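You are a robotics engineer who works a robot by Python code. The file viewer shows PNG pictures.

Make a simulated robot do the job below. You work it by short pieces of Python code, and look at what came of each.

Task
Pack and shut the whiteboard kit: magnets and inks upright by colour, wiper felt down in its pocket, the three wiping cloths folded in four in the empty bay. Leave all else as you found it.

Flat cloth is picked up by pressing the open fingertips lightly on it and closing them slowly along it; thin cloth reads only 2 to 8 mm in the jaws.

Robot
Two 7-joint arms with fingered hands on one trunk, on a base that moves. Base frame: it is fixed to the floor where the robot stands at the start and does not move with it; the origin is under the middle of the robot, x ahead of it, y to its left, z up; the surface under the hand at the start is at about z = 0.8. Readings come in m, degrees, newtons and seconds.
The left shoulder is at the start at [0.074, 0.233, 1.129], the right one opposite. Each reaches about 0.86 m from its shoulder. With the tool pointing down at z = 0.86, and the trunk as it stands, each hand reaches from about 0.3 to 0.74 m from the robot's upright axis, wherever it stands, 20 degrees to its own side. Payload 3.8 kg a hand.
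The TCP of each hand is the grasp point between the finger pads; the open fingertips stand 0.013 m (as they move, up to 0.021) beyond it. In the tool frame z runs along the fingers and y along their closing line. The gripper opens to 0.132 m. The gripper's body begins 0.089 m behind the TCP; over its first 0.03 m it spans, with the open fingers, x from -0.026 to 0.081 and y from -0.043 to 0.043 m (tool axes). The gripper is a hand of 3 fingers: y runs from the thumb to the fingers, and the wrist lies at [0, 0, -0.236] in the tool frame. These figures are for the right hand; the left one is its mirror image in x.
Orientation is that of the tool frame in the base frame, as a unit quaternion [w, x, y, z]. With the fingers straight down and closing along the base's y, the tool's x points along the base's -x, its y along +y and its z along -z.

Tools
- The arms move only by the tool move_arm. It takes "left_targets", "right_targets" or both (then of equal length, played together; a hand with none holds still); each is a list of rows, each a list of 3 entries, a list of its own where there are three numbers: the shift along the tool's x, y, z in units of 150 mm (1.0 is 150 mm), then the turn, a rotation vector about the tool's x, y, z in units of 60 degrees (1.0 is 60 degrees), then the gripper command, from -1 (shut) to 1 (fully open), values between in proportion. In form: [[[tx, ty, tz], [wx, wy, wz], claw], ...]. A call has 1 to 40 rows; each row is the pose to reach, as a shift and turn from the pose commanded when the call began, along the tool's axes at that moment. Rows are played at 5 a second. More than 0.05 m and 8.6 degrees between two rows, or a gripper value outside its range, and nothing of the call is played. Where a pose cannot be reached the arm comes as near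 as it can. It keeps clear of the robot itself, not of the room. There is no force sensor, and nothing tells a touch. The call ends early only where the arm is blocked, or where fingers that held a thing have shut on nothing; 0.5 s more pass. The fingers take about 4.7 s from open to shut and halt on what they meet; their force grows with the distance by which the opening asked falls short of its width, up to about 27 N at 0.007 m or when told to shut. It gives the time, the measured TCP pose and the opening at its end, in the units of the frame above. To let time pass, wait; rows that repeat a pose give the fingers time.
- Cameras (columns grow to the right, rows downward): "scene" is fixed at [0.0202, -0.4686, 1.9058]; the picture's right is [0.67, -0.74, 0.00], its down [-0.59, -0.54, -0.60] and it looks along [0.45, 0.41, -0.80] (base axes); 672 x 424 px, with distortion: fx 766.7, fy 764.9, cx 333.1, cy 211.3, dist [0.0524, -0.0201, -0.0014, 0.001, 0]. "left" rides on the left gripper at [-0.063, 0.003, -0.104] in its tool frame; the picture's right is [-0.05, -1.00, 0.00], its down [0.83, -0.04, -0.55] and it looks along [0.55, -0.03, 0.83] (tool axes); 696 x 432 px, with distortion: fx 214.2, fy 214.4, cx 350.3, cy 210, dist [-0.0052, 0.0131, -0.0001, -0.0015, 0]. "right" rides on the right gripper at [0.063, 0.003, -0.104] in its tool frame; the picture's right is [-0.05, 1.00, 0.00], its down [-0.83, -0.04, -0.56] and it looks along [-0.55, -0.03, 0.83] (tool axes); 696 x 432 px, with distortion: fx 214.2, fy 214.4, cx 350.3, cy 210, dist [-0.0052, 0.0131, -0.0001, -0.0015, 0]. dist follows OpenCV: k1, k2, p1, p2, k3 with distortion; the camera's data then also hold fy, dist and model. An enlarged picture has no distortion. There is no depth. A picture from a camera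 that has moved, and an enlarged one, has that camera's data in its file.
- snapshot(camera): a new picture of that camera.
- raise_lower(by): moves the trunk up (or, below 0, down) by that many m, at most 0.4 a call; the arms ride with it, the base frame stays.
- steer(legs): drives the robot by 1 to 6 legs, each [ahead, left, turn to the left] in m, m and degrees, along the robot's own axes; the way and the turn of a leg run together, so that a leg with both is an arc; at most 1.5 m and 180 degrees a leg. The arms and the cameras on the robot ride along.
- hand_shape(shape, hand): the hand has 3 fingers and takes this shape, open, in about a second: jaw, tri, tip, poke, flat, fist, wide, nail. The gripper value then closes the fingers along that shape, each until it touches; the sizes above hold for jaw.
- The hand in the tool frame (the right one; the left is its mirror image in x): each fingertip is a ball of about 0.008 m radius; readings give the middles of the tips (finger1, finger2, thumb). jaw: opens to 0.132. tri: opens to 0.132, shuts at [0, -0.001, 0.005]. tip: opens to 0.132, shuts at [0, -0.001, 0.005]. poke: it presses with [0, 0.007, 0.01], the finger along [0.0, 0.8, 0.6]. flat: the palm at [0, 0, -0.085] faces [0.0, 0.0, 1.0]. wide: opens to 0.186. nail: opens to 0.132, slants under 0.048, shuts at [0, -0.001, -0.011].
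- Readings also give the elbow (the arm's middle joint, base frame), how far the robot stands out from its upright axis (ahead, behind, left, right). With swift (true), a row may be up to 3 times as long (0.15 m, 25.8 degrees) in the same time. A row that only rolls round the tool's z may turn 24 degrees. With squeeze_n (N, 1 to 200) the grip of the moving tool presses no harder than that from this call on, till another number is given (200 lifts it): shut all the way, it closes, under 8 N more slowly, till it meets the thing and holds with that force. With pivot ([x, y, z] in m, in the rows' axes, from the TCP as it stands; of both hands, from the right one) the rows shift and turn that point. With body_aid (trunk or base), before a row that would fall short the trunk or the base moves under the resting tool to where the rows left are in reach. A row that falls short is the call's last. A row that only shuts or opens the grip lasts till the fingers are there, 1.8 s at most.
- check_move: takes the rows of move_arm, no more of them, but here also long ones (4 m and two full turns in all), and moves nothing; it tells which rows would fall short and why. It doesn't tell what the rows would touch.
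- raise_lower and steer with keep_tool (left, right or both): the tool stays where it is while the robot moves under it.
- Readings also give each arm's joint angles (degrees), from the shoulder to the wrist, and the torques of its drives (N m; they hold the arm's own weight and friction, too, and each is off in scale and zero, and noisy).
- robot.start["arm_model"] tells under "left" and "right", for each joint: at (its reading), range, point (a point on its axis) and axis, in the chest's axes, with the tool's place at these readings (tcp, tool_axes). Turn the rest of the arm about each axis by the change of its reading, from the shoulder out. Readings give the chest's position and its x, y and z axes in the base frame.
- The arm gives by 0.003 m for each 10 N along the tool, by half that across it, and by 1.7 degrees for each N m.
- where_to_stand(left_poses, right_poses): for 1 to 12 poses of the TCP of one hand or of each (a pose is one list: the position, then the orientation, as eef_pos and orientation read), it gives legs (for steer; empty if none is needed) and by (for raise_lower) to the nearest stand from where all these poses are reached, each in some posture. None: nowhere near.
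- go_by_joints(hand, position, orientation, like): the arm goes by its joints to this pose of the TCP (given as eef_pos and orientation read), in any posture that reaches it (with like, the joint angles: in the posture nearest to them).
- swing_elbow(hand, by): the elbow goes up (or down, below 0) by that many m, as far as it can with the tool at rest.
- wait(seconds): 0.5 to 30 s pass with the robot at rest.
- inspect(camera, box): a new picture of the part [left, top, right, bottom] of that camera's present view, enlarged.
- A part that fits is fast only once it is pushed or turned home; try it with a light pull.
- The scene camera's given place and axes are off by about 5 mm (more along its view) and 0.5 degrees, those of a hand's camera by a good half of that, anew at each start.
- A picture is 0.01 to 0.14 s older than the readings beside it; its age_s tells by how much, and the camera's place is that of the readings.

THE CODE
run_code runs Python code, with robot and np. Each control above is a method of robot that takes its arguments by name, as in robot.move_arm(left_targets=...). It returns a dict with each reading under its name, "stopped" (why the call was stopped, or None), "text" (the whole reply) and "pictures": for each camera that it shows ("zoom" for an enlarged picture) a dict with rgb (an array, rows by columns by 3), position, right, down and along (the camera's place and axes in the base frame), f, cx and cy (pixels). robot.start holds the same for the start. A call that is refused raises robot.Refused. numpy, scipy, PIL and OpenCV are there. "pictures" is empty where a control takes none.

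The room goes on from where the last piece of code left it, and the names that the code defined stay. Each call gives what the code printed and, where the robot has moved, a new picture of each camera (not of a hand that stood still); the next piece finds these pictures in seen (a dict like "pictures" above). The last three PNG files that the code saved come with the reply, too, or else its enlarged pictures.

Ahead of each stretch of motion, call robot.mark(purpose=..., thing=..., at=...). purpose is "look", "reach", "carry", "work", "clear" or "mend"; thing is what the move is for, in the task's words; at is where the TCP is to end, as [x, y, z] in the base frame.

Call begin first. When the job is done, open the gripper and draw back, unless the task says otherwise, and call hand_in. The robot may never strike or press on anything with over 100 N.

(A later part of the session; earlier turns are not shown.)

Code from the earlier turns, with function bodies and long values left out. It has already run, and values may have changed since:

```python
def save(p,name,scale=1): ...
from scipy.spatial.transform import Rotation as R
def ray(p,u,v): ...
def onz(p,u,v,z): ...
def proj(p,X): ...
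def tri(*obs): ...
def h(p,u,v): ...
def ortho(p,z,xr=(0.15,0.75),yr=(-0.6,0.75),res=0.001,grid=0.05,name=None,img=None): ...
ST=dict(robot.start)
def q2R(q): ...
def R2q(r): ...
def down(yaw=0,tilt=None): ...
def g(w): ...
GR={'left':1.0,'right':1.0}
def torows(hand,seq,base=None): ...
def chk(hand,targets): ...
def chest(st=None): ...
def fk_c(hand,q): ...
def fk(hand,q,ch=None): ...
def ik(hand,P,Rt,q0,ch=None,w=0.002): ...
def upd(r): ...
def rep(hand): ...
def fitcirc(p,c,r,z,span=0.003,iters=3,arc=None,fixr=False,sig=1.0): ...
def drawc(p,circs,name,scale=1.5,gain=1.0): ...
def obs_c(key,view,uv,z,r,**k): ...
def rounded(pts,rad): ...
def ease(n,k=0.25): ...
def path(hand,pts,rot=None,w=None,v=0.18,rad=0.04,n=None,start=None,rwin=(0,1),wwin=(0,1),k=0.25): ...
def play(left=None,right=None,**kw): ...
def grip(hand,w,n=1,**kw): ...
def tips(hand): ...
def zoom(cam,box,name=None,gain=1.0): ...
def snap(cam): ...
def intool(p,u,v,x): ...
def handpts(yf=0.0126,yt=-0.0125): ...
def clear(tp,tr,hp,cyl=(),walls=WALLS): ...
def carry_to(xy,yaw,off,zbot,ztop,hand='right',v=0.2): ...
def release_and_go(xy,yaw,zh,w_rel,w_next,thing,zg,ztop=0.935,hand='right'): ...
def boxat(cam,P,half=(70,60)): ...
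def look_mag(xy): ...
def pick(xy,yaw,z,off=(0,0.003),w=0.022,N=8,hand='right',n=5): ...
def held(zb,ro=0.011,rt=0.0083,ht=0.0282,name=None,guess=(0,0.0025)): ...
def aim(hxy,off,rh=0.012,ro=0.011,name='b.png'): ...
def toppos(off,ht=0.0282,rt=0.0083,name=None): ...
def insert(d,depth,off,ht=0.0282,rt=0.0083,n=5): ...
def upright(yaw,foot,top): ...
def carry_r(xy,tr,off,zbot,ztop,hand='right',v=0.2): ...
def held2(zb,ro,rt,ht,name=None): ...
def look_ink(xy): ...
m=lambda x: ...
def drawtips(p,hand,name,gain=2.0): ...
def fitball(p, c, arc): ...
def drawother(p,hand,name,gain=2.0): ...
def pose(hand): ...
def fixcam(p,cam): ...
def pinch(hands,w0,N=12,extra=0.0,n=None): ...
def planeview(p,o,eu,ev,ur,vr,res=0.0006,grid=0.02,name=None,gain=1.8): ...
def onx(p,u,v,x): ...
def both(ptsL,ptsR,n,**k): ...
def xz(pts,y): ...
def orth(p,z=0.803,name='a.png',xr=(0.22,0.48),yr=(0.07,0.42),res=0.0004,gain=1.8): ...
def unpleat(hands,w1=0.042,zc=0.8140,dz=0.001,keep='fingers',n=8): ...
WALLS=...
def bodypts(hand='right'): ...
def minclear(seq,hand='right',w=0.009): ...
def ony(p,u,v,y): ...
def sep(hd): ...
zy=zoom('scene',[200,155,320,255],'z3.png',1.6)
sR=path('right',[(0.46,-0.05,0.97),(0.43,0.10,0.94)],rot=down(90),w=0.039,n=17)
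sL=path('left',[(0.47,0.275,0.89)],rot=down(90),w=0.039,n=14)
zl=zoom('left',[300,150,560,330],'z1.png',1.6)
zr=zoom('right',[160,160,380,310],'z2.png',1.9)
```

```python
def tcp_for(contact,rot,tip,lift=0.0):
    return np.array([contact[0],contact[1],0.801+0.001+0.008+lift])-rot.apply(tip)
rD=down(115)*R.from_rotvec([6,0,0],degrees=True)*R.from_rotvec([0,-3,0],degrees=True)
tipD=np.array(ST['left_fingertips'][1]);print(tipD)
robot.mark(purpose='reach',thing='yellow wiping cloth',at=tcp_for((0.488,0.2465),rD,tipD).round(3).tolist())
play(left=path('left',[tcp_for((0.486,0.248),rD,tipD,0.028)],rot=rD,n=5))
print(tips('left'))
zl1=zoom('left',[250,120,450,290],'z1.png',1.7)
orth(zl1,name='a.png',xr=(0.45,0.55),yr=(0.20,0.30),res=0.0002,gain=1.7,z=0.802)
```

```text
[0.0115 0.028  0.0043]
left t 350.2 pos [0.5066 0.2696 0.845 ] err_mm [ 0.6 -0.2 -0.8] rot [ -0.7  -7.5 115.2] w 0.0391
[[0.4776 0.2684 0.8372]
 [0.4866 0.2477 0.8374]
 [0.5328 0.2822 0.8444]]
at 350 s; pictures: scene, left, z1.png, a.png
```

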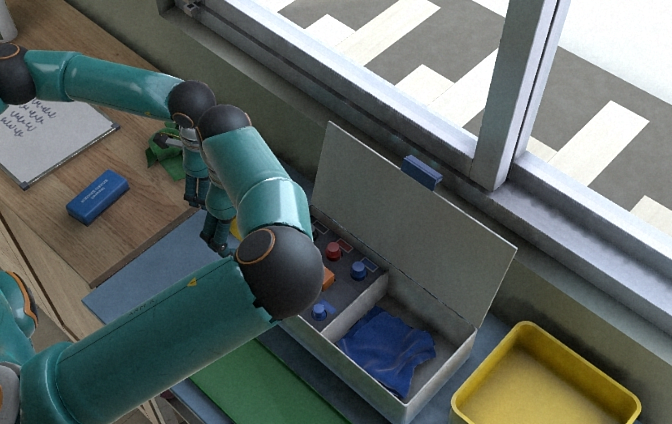

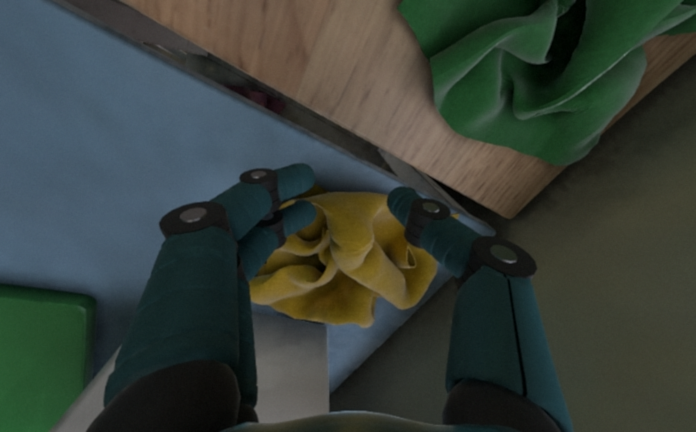

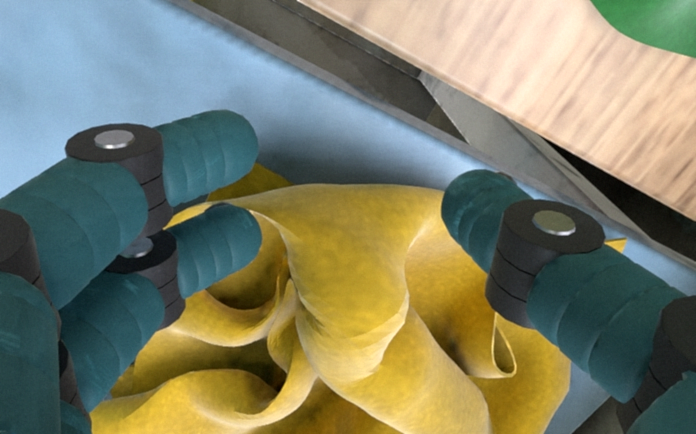

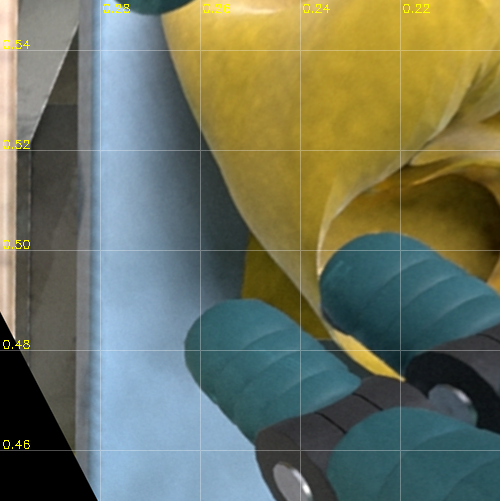

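```python
robot.mark(purpose='work',thing='yellow wiping cloth',at=tcp_for((0.405,0.262),rD,tipD).round(3).tolist())
c=GR['left']
s=[(tcp_for(P,rD,tipD,h),rD,c) for P,h in(((0.481,0.256),0.017),((0.480,0.257),0.006),((0.484,0.252),0.003),((0.488,0.2465),0.002),((0.488,0.2465),-0.0025))]
play(left=s);print(tips('left'),ST['left_fingertips'])
zl1=zoom('left',[250,120,450,290],'z1.png',1.7)
```

```text
left t 351.4 pos [0.508  0.2684 0.8171] err_mm [-0.   0.1  1.8] rot [ -1.   -8.2 114.7] w 0.0393
[[0.479  0.2675 0.809 ]
 [0.4879 0.2468 0.8092]
 [0.5343 0.2808 0.8168]] [[-0.011, 0.0274, 0.0057], [0.0115, 0.028, 0.0043], [-0.0001, -0.0289, 0.0035]]
at 351 s; pictures: scene, left, z1.png
```

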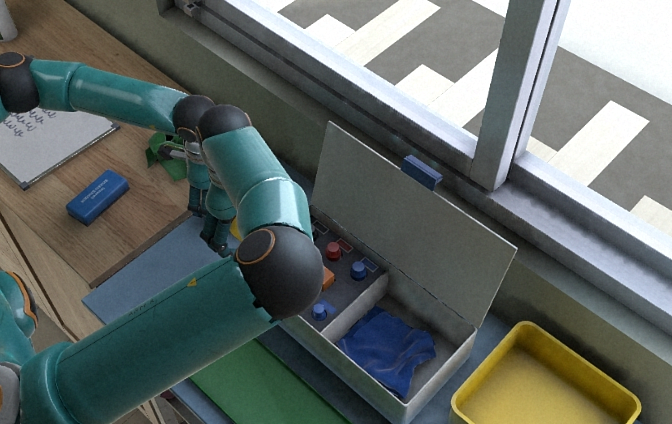

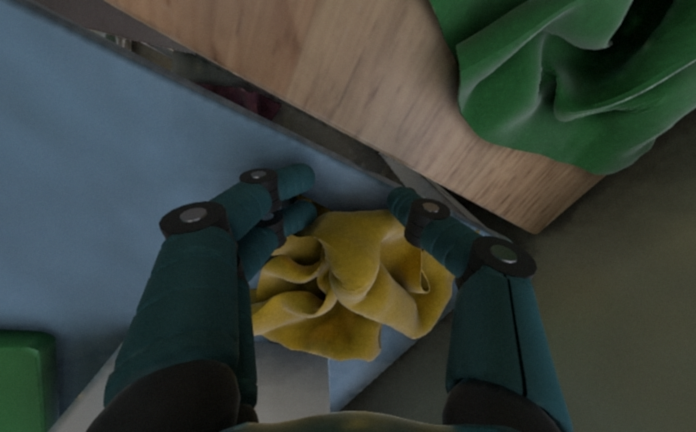

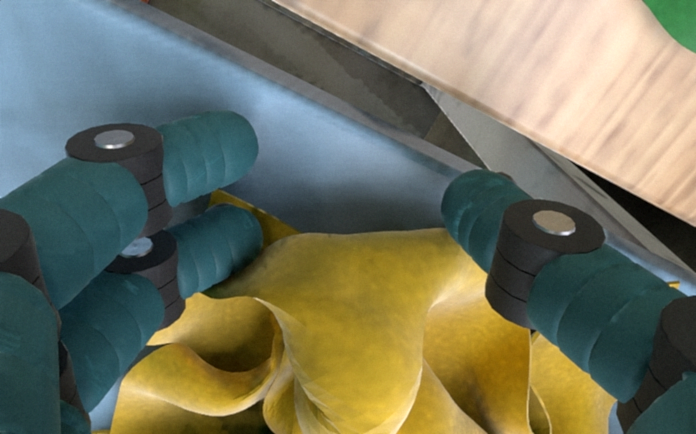

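```python
p0,r0=pose('left');c=GR['left']
rr=r0*R.from_rotvec([0,-2,0],degrees=True)
s=[(p0+[0,0,-0.002],rr,c)]
s+=path('left',[p0+[-0.085,0.009,-0.002]],start=s[-1],n=7)
play(left=s);print(tips('left'),ST['left_fingertips'])
zl1=zoom('left',[230,120,560,330],'z1.png',1.7)
```

```text
left t 353.5 pos [0.4247 0.2767 0.817 ] err_mm [ 1.7 -0.7  1.9] rot [  0.8  -9.1 115.1] w 0.0388
[[0.3944 0.2765 0.8105]
 [0.4065 0.257  0.8084]
 [0.4509 0.2894 0.8166]] [[-0.0123, 0.0281, 0.0046], [0.0106, 0.0256, 0.0051], [-0.0001, -0.0289, 0.0035]]
at 354 s; pictures: scene, left, z1.png
```

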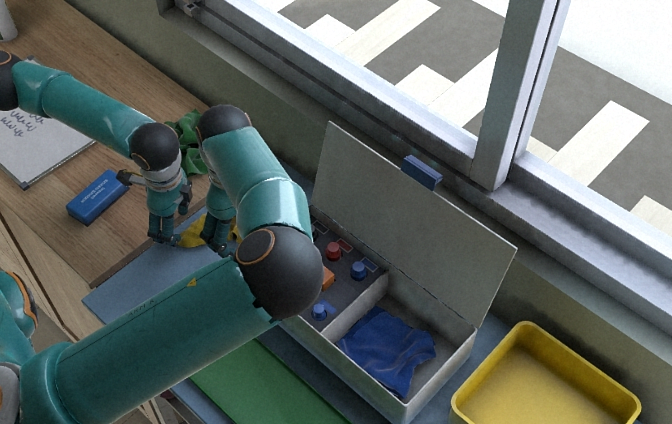

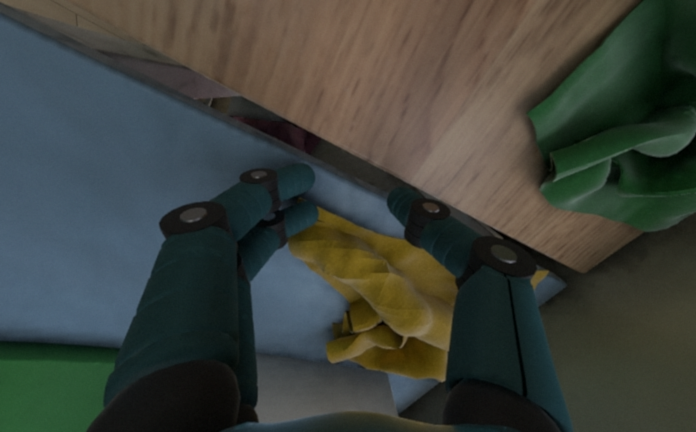

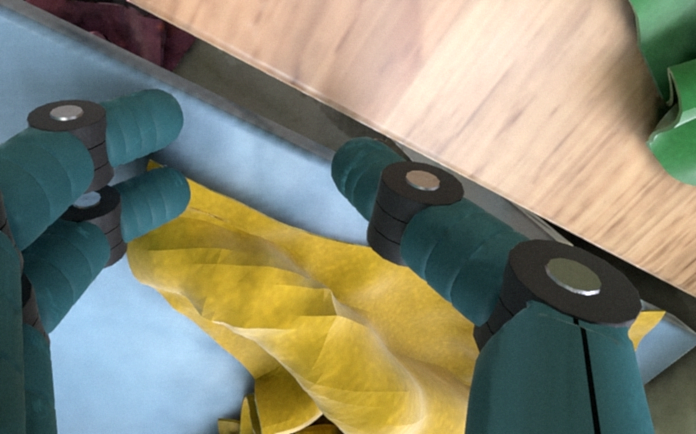

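```python
orth(zl1,name='a.png',xr=(0.38,0.58),yr=(0.11,0.30),res=0.0003,gain=1.7,z=0.802)
zr=zoom('right',[200,160,400,290],'z2.png',1.9)
orth(zr,name='b.png',xr=(0.38,0.58),yr=(0.11,0.30),res=0.0003,gain=1.9,z=0.802)
```

```text
at 354 s; pictures: a.png, z2.png, b.png
```

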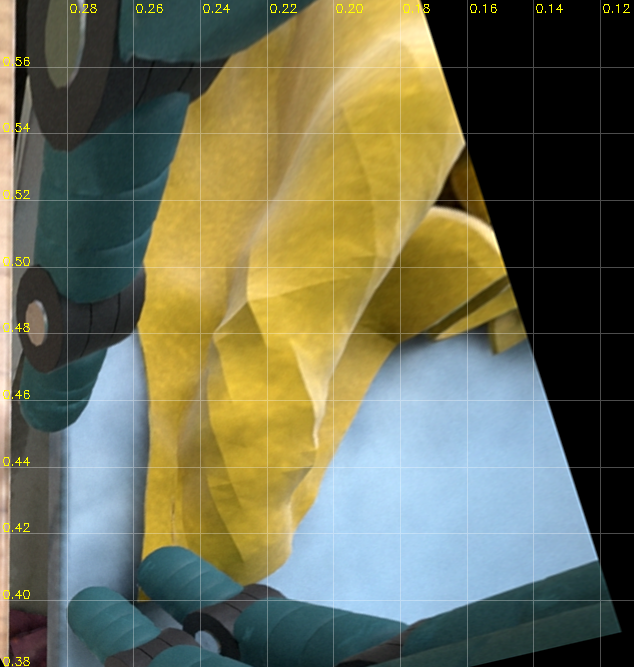

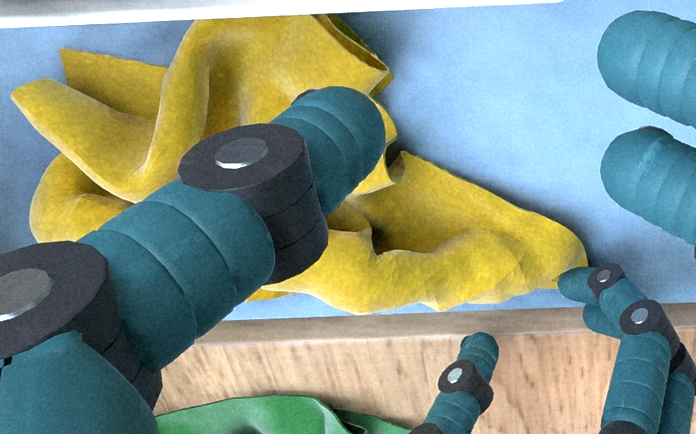

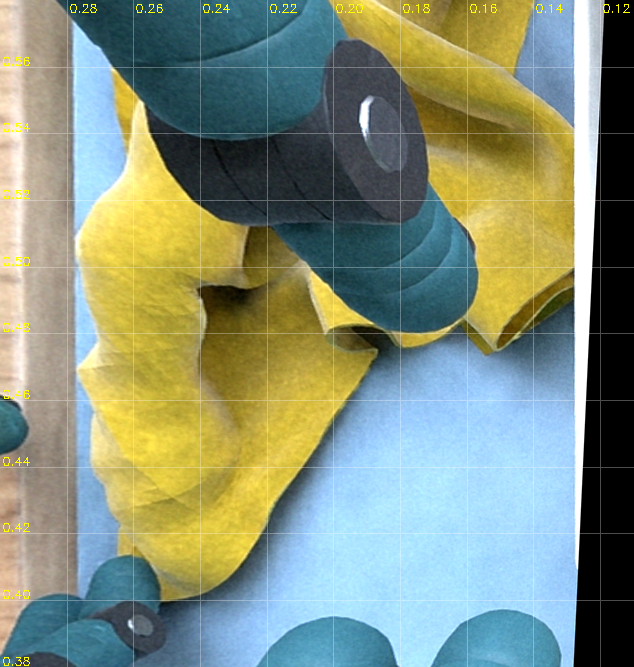

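```python
robot.mark(purpose='reach',thing='yellow wiping cloth',at=[0.428,0.232,0.86])
p0,r0=pose('left')
sL=path('left',[p0+[-0.002,0.004,0.04],(0.50,0.39,0.93)],rot=down(80),n=10,rad=0.025,rwin=(0.15,1))
pR,rR=pose('right')
sR=[(pR,rR,GR['right'])]*2+path('right',[(0.42,0.20,0.91),(0.425,0.228,0.868)],rot=down(15),w=0.036,n=13)
play(left=sL,right=sR)
zr=zoom('right',[230,100,470,300],'z2.png',2.0)
orth(zr,name='b.png',xr=(0.38,0.58),yr=(0.11,0.30),res=0.0003,gain=1.9,z=0.802)
zl=zoom('left',[230,190,480,350],'z1.png',1.7)
```

```text
left t 357.1 pos [0.4983 0.3897 0.9272] err_mm [-1.7 -0.3 -2.8] rot [ 0.1 -0.1 79.9] w 0.039
right t 357.1 pos [0.4254 0.2283 0.8686] err_mm [0.4 0.3 0.6] rot [ 0.1  0.  14.7] w 0.036
at 357 s; pictures: scene, right, left, z2.png, b.png, z1.png
```

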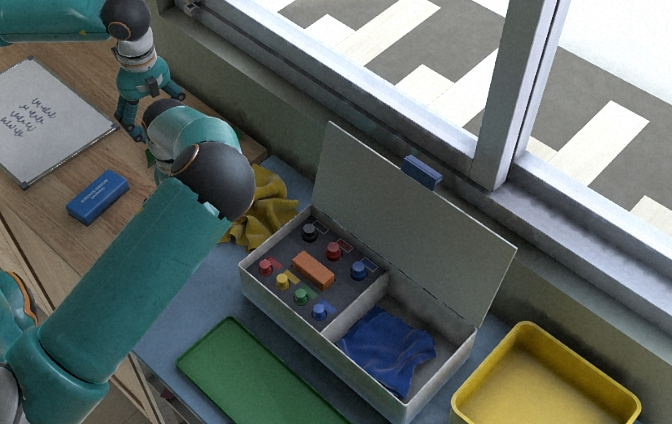

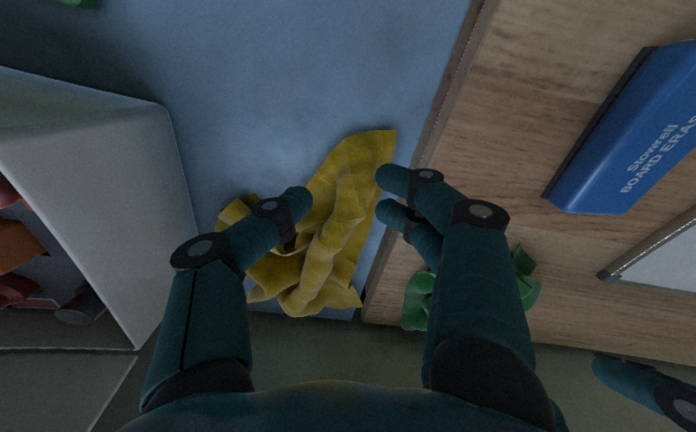

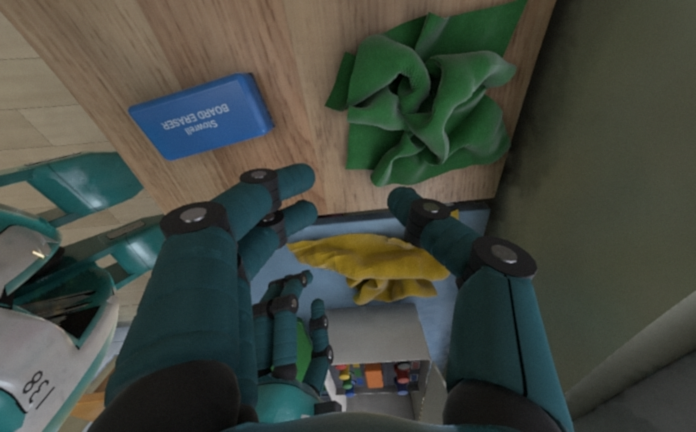

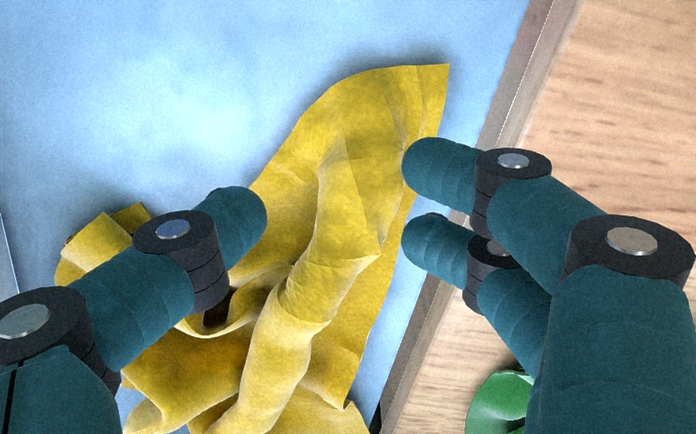

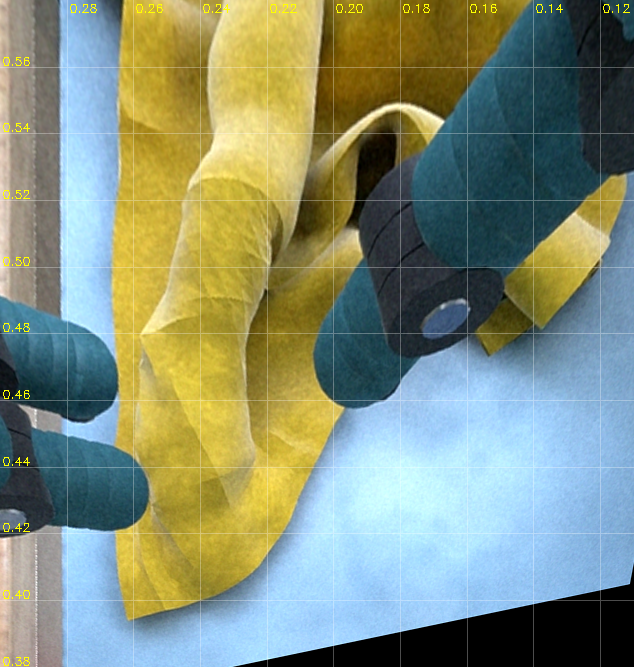

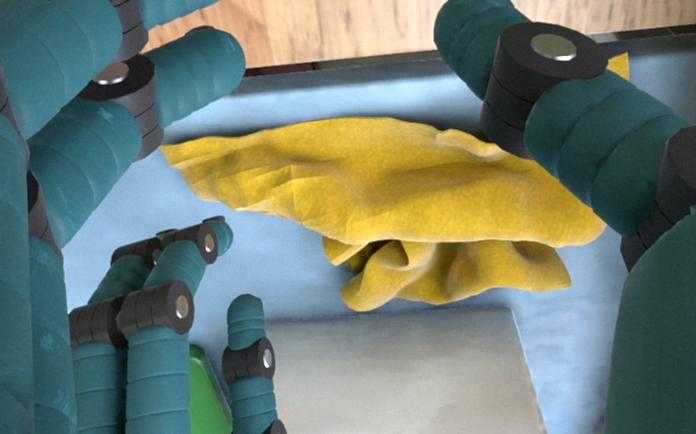

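```python
robot.mark(purpose='reach',thing='yellow wiping cloth',at=[0.437,0.236,0.812])
play(right=path('right',[(0.437,0.236,0.845),(0.437,0.236,0.8118)],w=0.026,n=5,rad=0.01,wwin=(0,0.5)))
print(tips('right'))
zr=zoom('right',[250,110,450,280],'z1.png',2.0)
pinch('right',0.026,N=12,extra=0.001)
print(sep('right'))
zr=zoom('right',[250,110,450,280],'z2.png',2.0)
```

```text
right t 358.5 pos [0.4369 0.2371 0.8149] err_mm [-0.1  1.1  3.1] rot [ 0.2 -0.2 14.9] w 0.0255
[[0.4205 0.2515 0.8099]
 [0.444  0.2582 0.81  ]
 [0.4421 0.2176 0.8118]]
right t 360.2 pos [0.4369 0.2368 0.8126] err_mm [ 0.  -0.3 -1.3] rot [ 0.2 -0.1 14.9] w 0.0094
right [[0.0122, 0.008, 0.0032], [-0.0123, 0.0066, 0.0024], [0.0, -0.0072, 0.0011]] [15.55, 5.06, 3.37, -1.36, 0.12, 0.12, -0.1]
0.0146
at 360 s; pictures: scene, right, z1.png, z2.png
```

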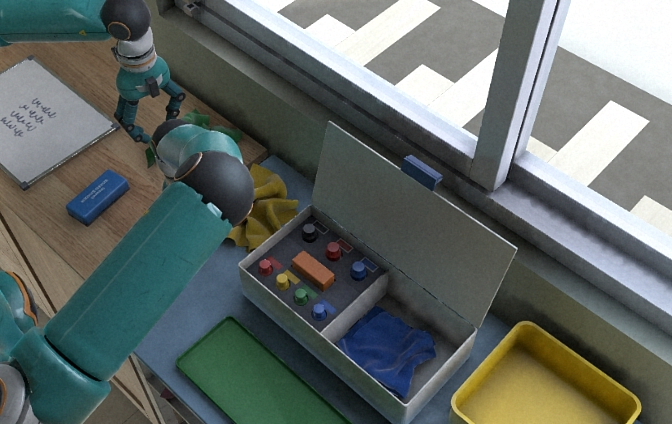

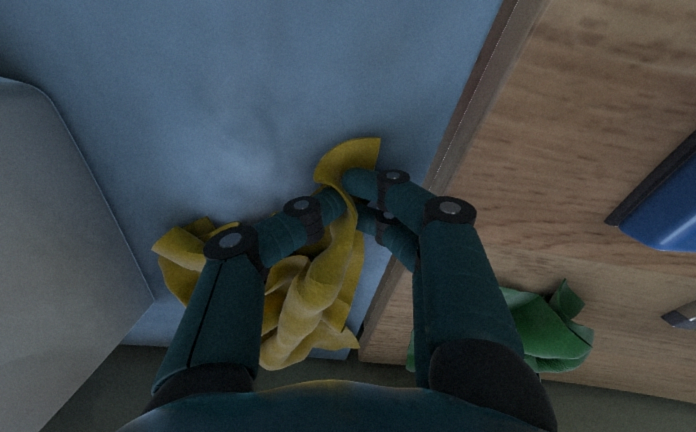

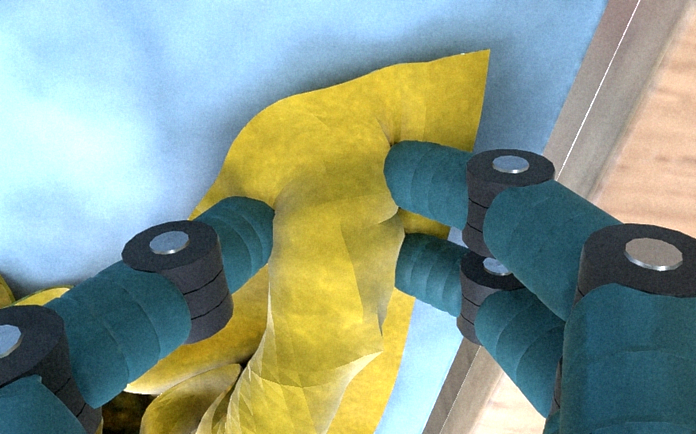

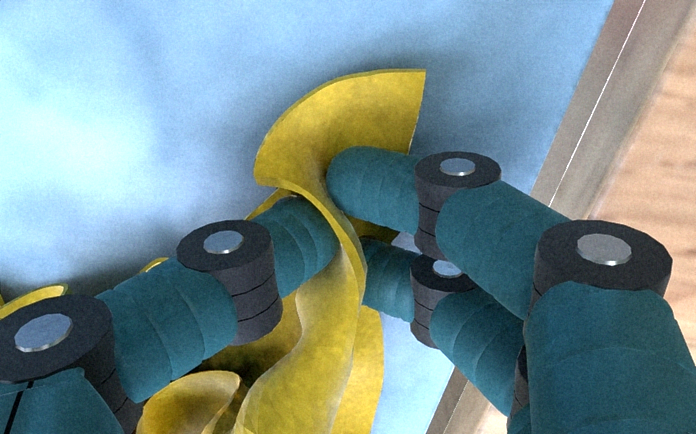

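```python
robot.mark(purpose='work',thing='yellow wiping cloth',at=[0.295,0.215,0.835])
sR=path('right',[(0.43,0.235,0.835),(0.295,0.215,0.835)],rot=down(20),n=10,rad=0.015)
pL,rL=pose('left')
sL=path('left',[(0.52,0.30,0.92),(0.49,0.25,0.905)],rot=down(15),n=13)
play(left=sL,right=sR)
print(sep('right'))
zl=zoom('left',[200,40,520,290],'z1.png',1.7)
orth(zl,name='a.png',xr=(0.38,0.62),yr=(0.09,0.31),res=0.0003,gain=1.7,z=0.802)
zr=zoom('right',[230,200,470,380],'z2.png',2.0)
```

```text
left t 363.1 pos [0.4896 0.25   0.9049] err_mm [-0.4  0.  -0.1] rot [ 0.1 -0.2 14.7] w 0.039
right t 363.1 pos [0.2951 0.2144 0.8337] err_mm [ 0.1 -0.6 -1.3] rot [-0.2  0.3 20.1] w 0.0029
0.0122
at 363 s; pictures: scene, right, left, z1.png, a.png, z2.png
```

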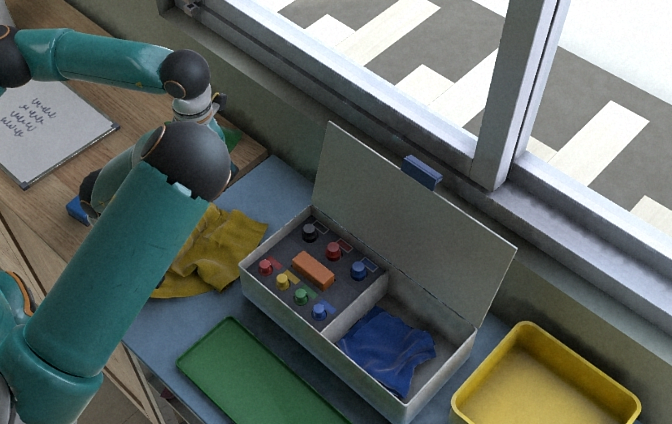

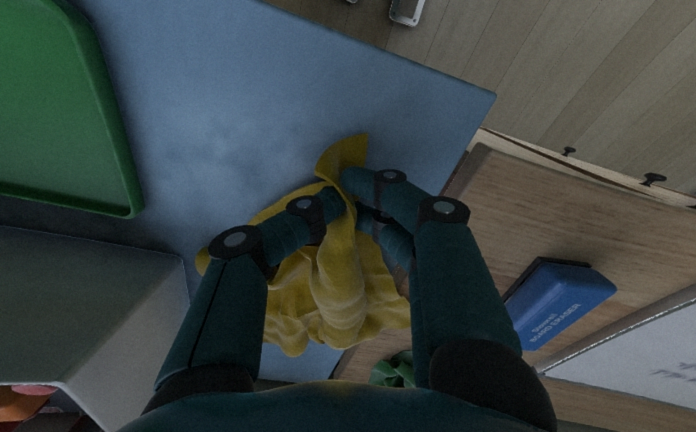

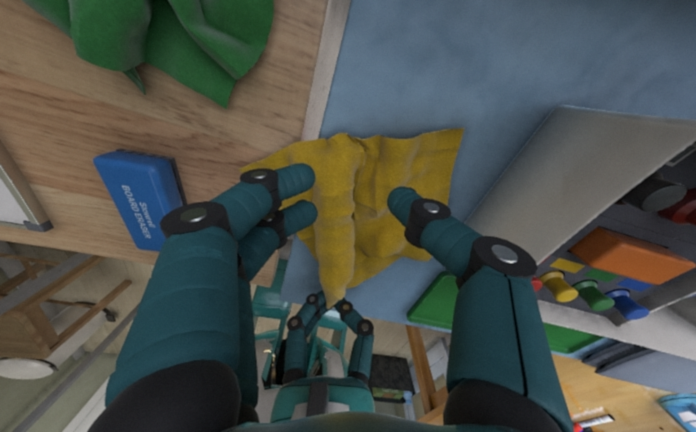

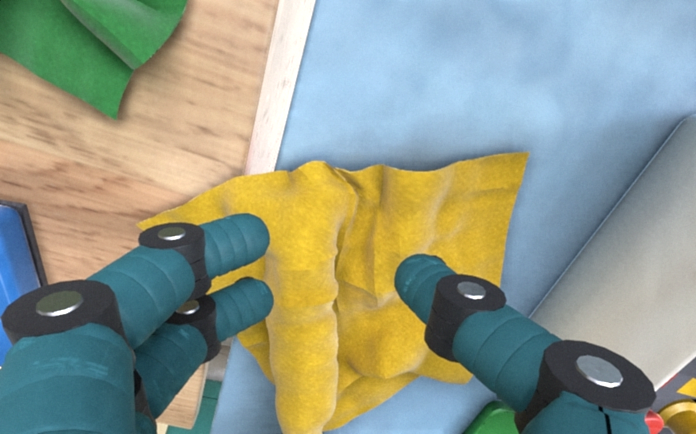

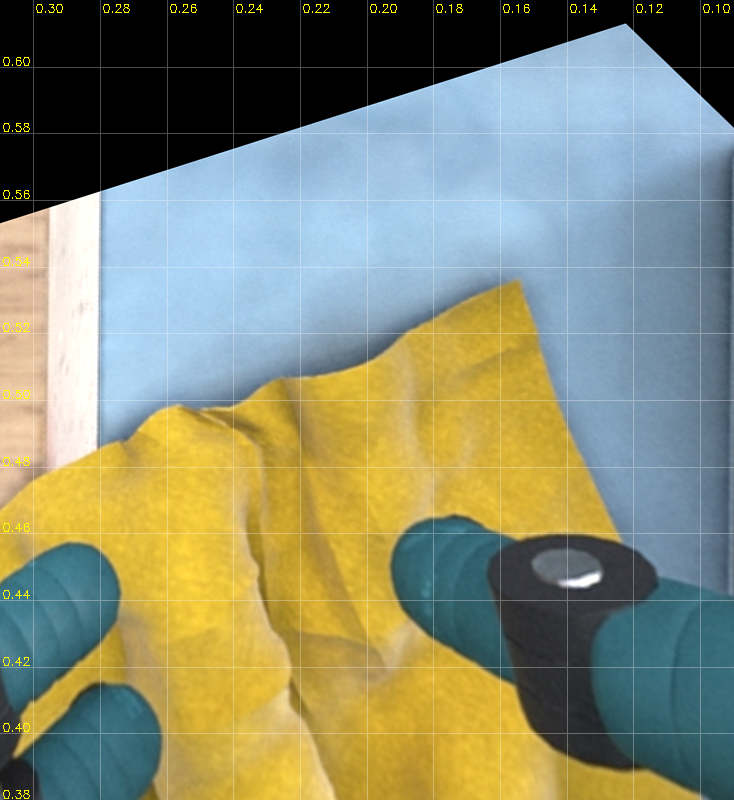

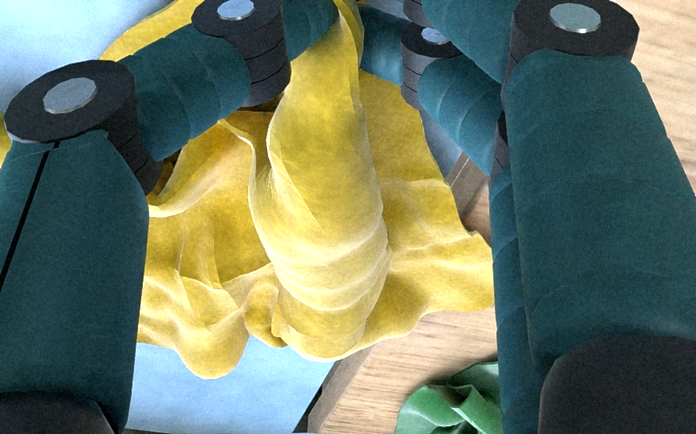

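```python
zl=zoom('left',[200,100,400,310],'z1.png',1.5)
orth(zl,name='a.png',xr=(0.30,0.52),yr=(0.20,0.42),res=0.0003,gain=1.5,z=0.802)
orth(zr,name='b.png',xr=(0.30,0.52),yr=(0.20,0.42),res=0.0003,gain=1.9,z=0.802)
```

```text
at 363 s; pictures: z1.png, a.png, b.png
```

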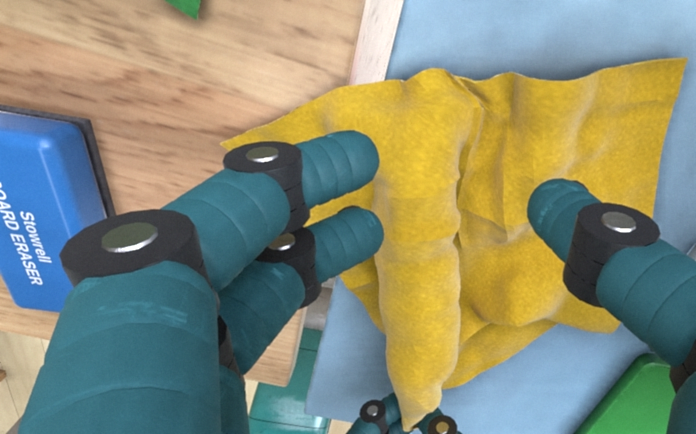

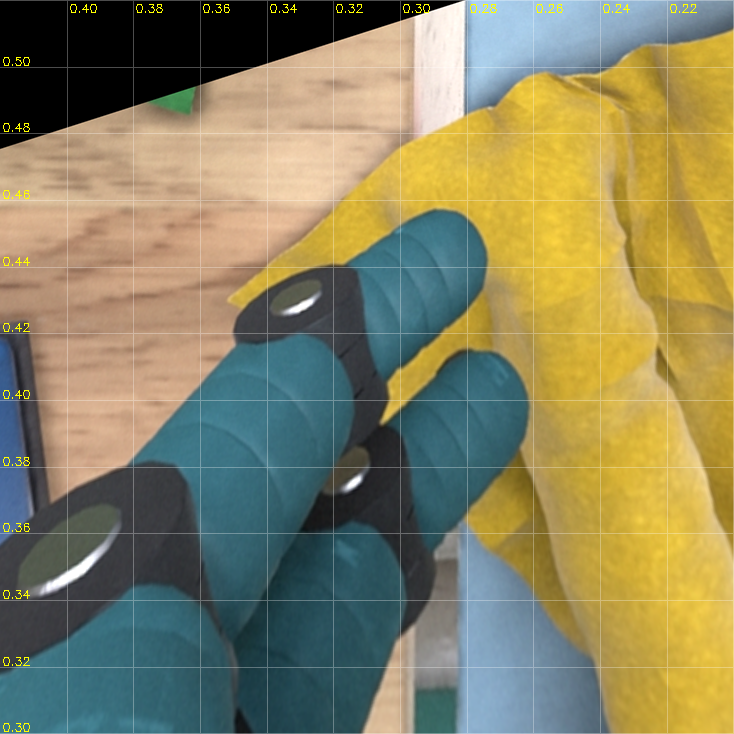

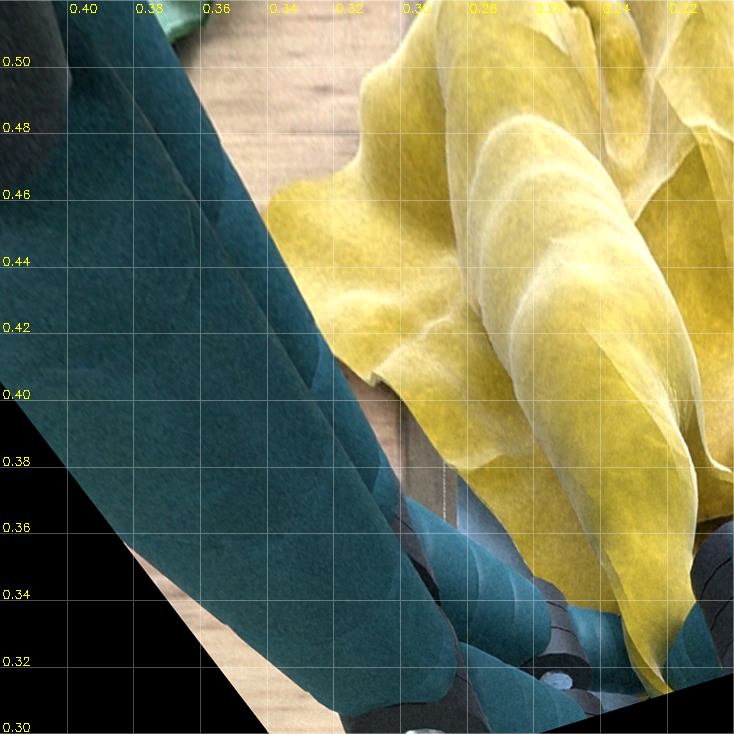

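```python
robot.mark(purpose='reach',thing='yellow wiping cloth',at=[0.445,0.308,0.812])
play(left=path('left',[(0.445,0.308,0.855)],rot=down(53),w=0.038))
zl=zoom('left',[230,90,470,290],'z1.png',1.5)
orth(zl,name='a.png',xr=(0.36,0.52),yr=(0.24,0.40),res=0.00025,gain=1.5,z=0.802)
```

```text
left t 365.0 pos [0.4452 0.3083 0.8545] err_mm [ 0.2  0.3 -0.5] rot [ 0.   0.1 53.4] w 0.0378
at 365 s; pictures: scene, left, z1.png, a.png
```

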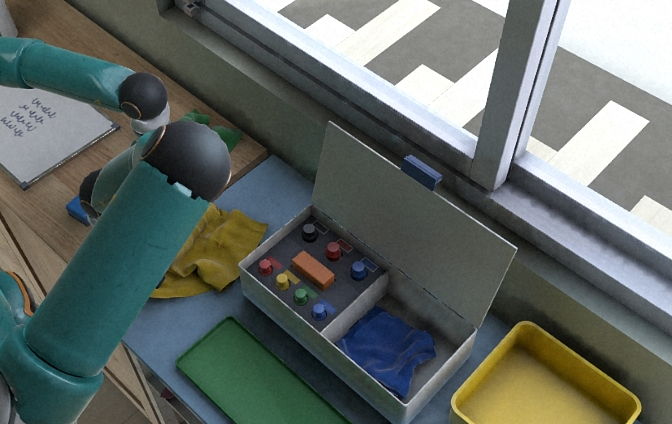

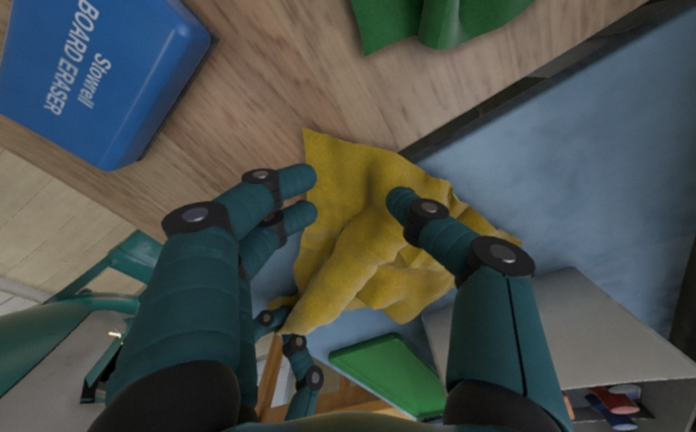

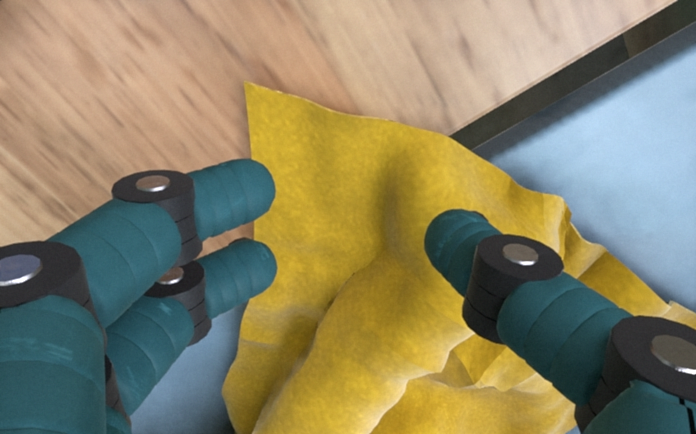

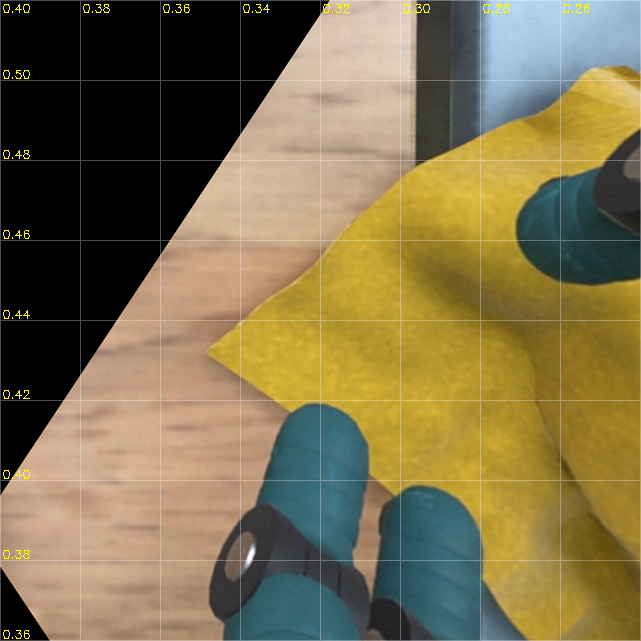

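```python
robot.mark(purpose='reach',thing='yellow wiping cloth',at=[0.444,0.331,0.811])
r1=down(52);rt=r1*R.from_rotvec([3,0,0],degrees=True);c=g(0.038)
sL=[(np.array([0.447,0.307,z]),rt,c) for z in(0.842,0.826,0.816,0.8135)]
sL+=[(np.array([0.447-0.003*f,0.307+0.024*f,0.8135]),rt,c) for f in(0.25,0.65,1.0)]+[(np.array([0.444,0.331,0.8108]),r1,c)]
pR,rR=pose('right')
sR=[(pR,rR,GR['right'])]*3+path('right',[(0.305,0.238,0.83)],n=4)
play(left=sL,right=sR)
print(tips('left'))
zl=zoom('left',[250,110,450,280],'z1.png',1.5)
pinch('left',0.038,N=12,extra=0.001)
print(sep('left'),sep('right'))
zl=zoom('left',[250,110,450,280],'z2.png',1.5)
```

```text
left t 367.1 pos [0.4446 0.3299 0.814 ] err_mm [ 0.6 -1.1  3.2] rot [ 0.   0.  51.8] w 0.037
right t 367.1 pos [0.3043 0.2377 0.8305] err_mm [-0.7 -0.3  0.5] rot [ 0.   0.  20.1] w 0.0029
[[0.4311 0.3556 0.8087]
 [0.4178 0.3364 0.8091]
 [0.4661 0.3123 0.8108]]
left t 369.2 pos [0.4437 0.3305 0.8119] err_mm [-0.9  0.6 -1.1] rot [ 0.1  0.1 51.8] w 0.0101
left [[-0.0115, 0.0093, 0.0022], [0.0115, 0.0082, 0.0028], [0.0002, -0.0075, 0.0002]] [13.65, 4.64, 5.19, 0.68, -0.14, -0.16, 0.07]
0.0164 0.0122
at 369 s; pictures: scene, right, left, z1.png, z2.png
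```

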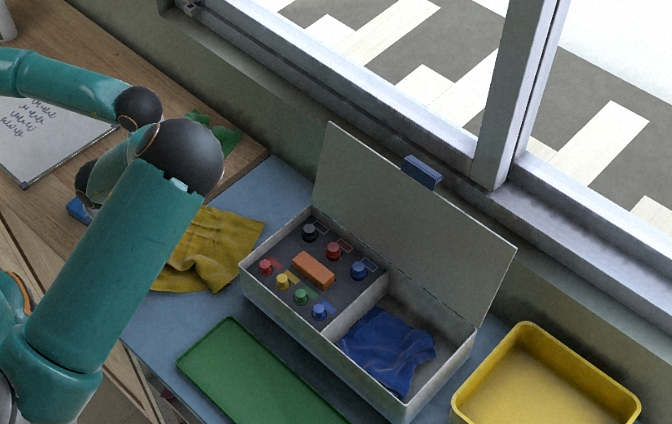

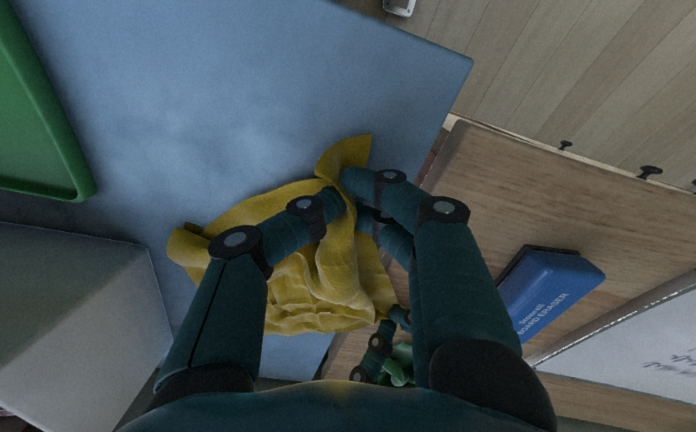

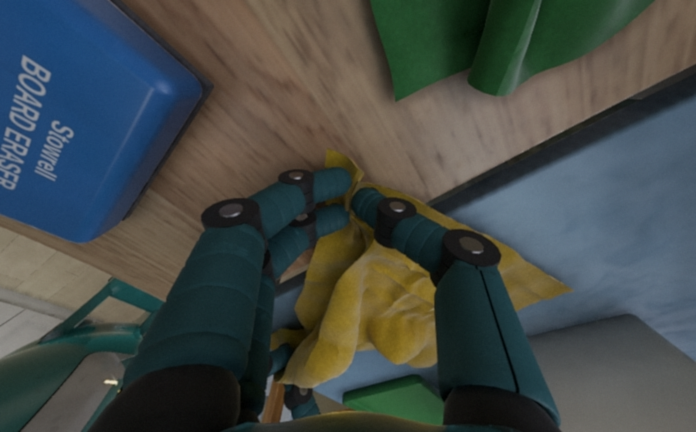

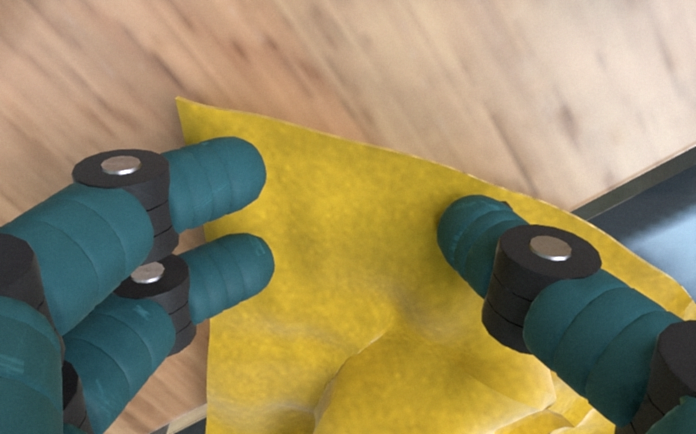

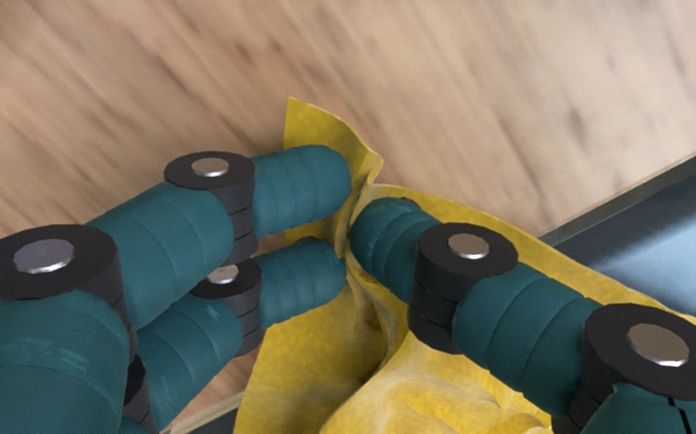

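```python
robot.mark(purpose='work',thing='yellow wiping cloth',at=[0.45,0.35,1.03])
both([(0.444,0.332,0.85)],[(0.305,0.232,0.85)],n=3)
print(sep('left'),sep('right'))
zl=zoom('left',[250,110,450,280],'z2.png',1.5)
```

```text
left t 370.2 pos [0.4441 0.3316 0.8484] err_mm [ 0.1 -0.4 -1.6] rot [ 0.1  0.1 51.7] w 0.0097
right t 370.2 pos [0.3053 0.2323 0.85  ] err_mm [0.3 0.3 0. ] rot [ 0.1 -0.1 20.1] w 0.0029
0.0159 0.0122
at 370 s; pictures: scene, right, left, z2.png
```

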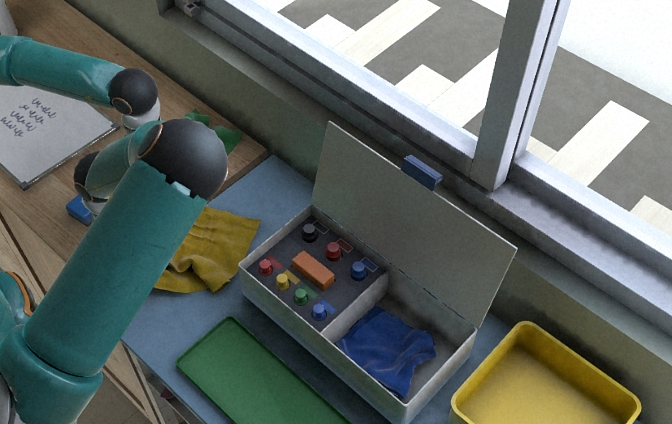

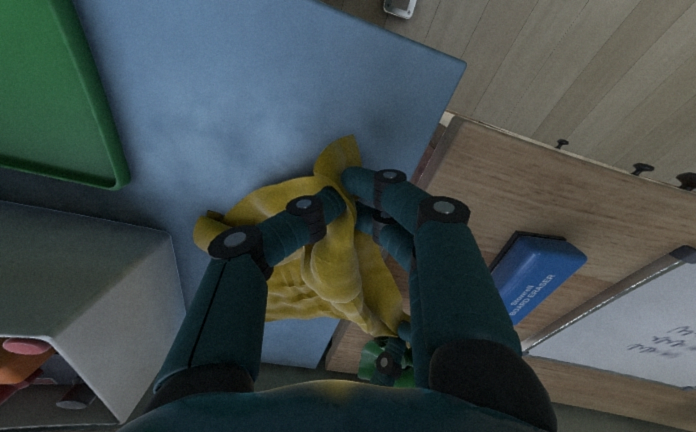

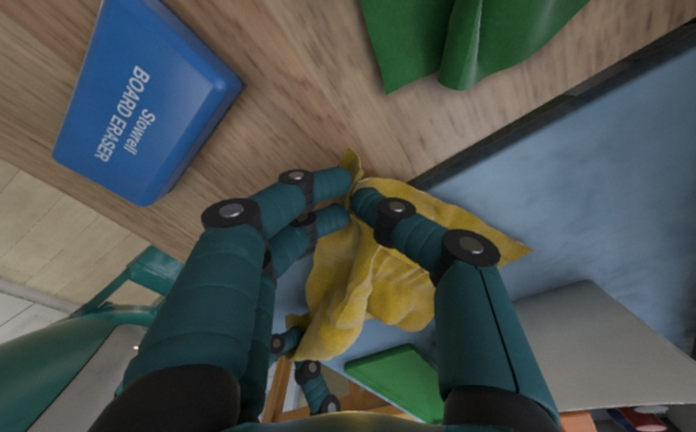

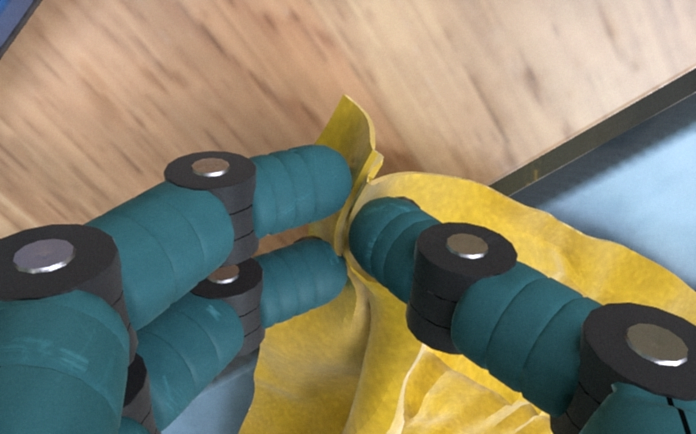

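```python
both([(0.435,0.335,0.97),(0.45,0.338,1.04)],[(0.345,0.185,0.97),(0.45,0.155,1.04)],n=14,rotL=down(90),rotR=down(90))
print(sep('left'),sep('right'))
zr=zoom('right',[250,70,450,250],'z2.png',2.0)
zl=zoom('left',[250,70,450,250],'z1.png',1.6)
zs=zoom('scene',[90,80,270,260],'z3.png',1.5)
```

```text
left t 373.5 pos [0.4496 0.3387 1.0401] err_mm [-0.4  0.7  0.1] rot [ 0.1 -0.1 90. ] w 0.0095
right t 373.5 pos [0.451  0.1557 1.0387] err_mm [ 1.   0.7 -1.3] rot [ 0.3  0.3 89.8] w 0.0029
0.0159 0.0122
at 374 s; pictures: scene, right, left, z2.png, z1.png, z3.png
```

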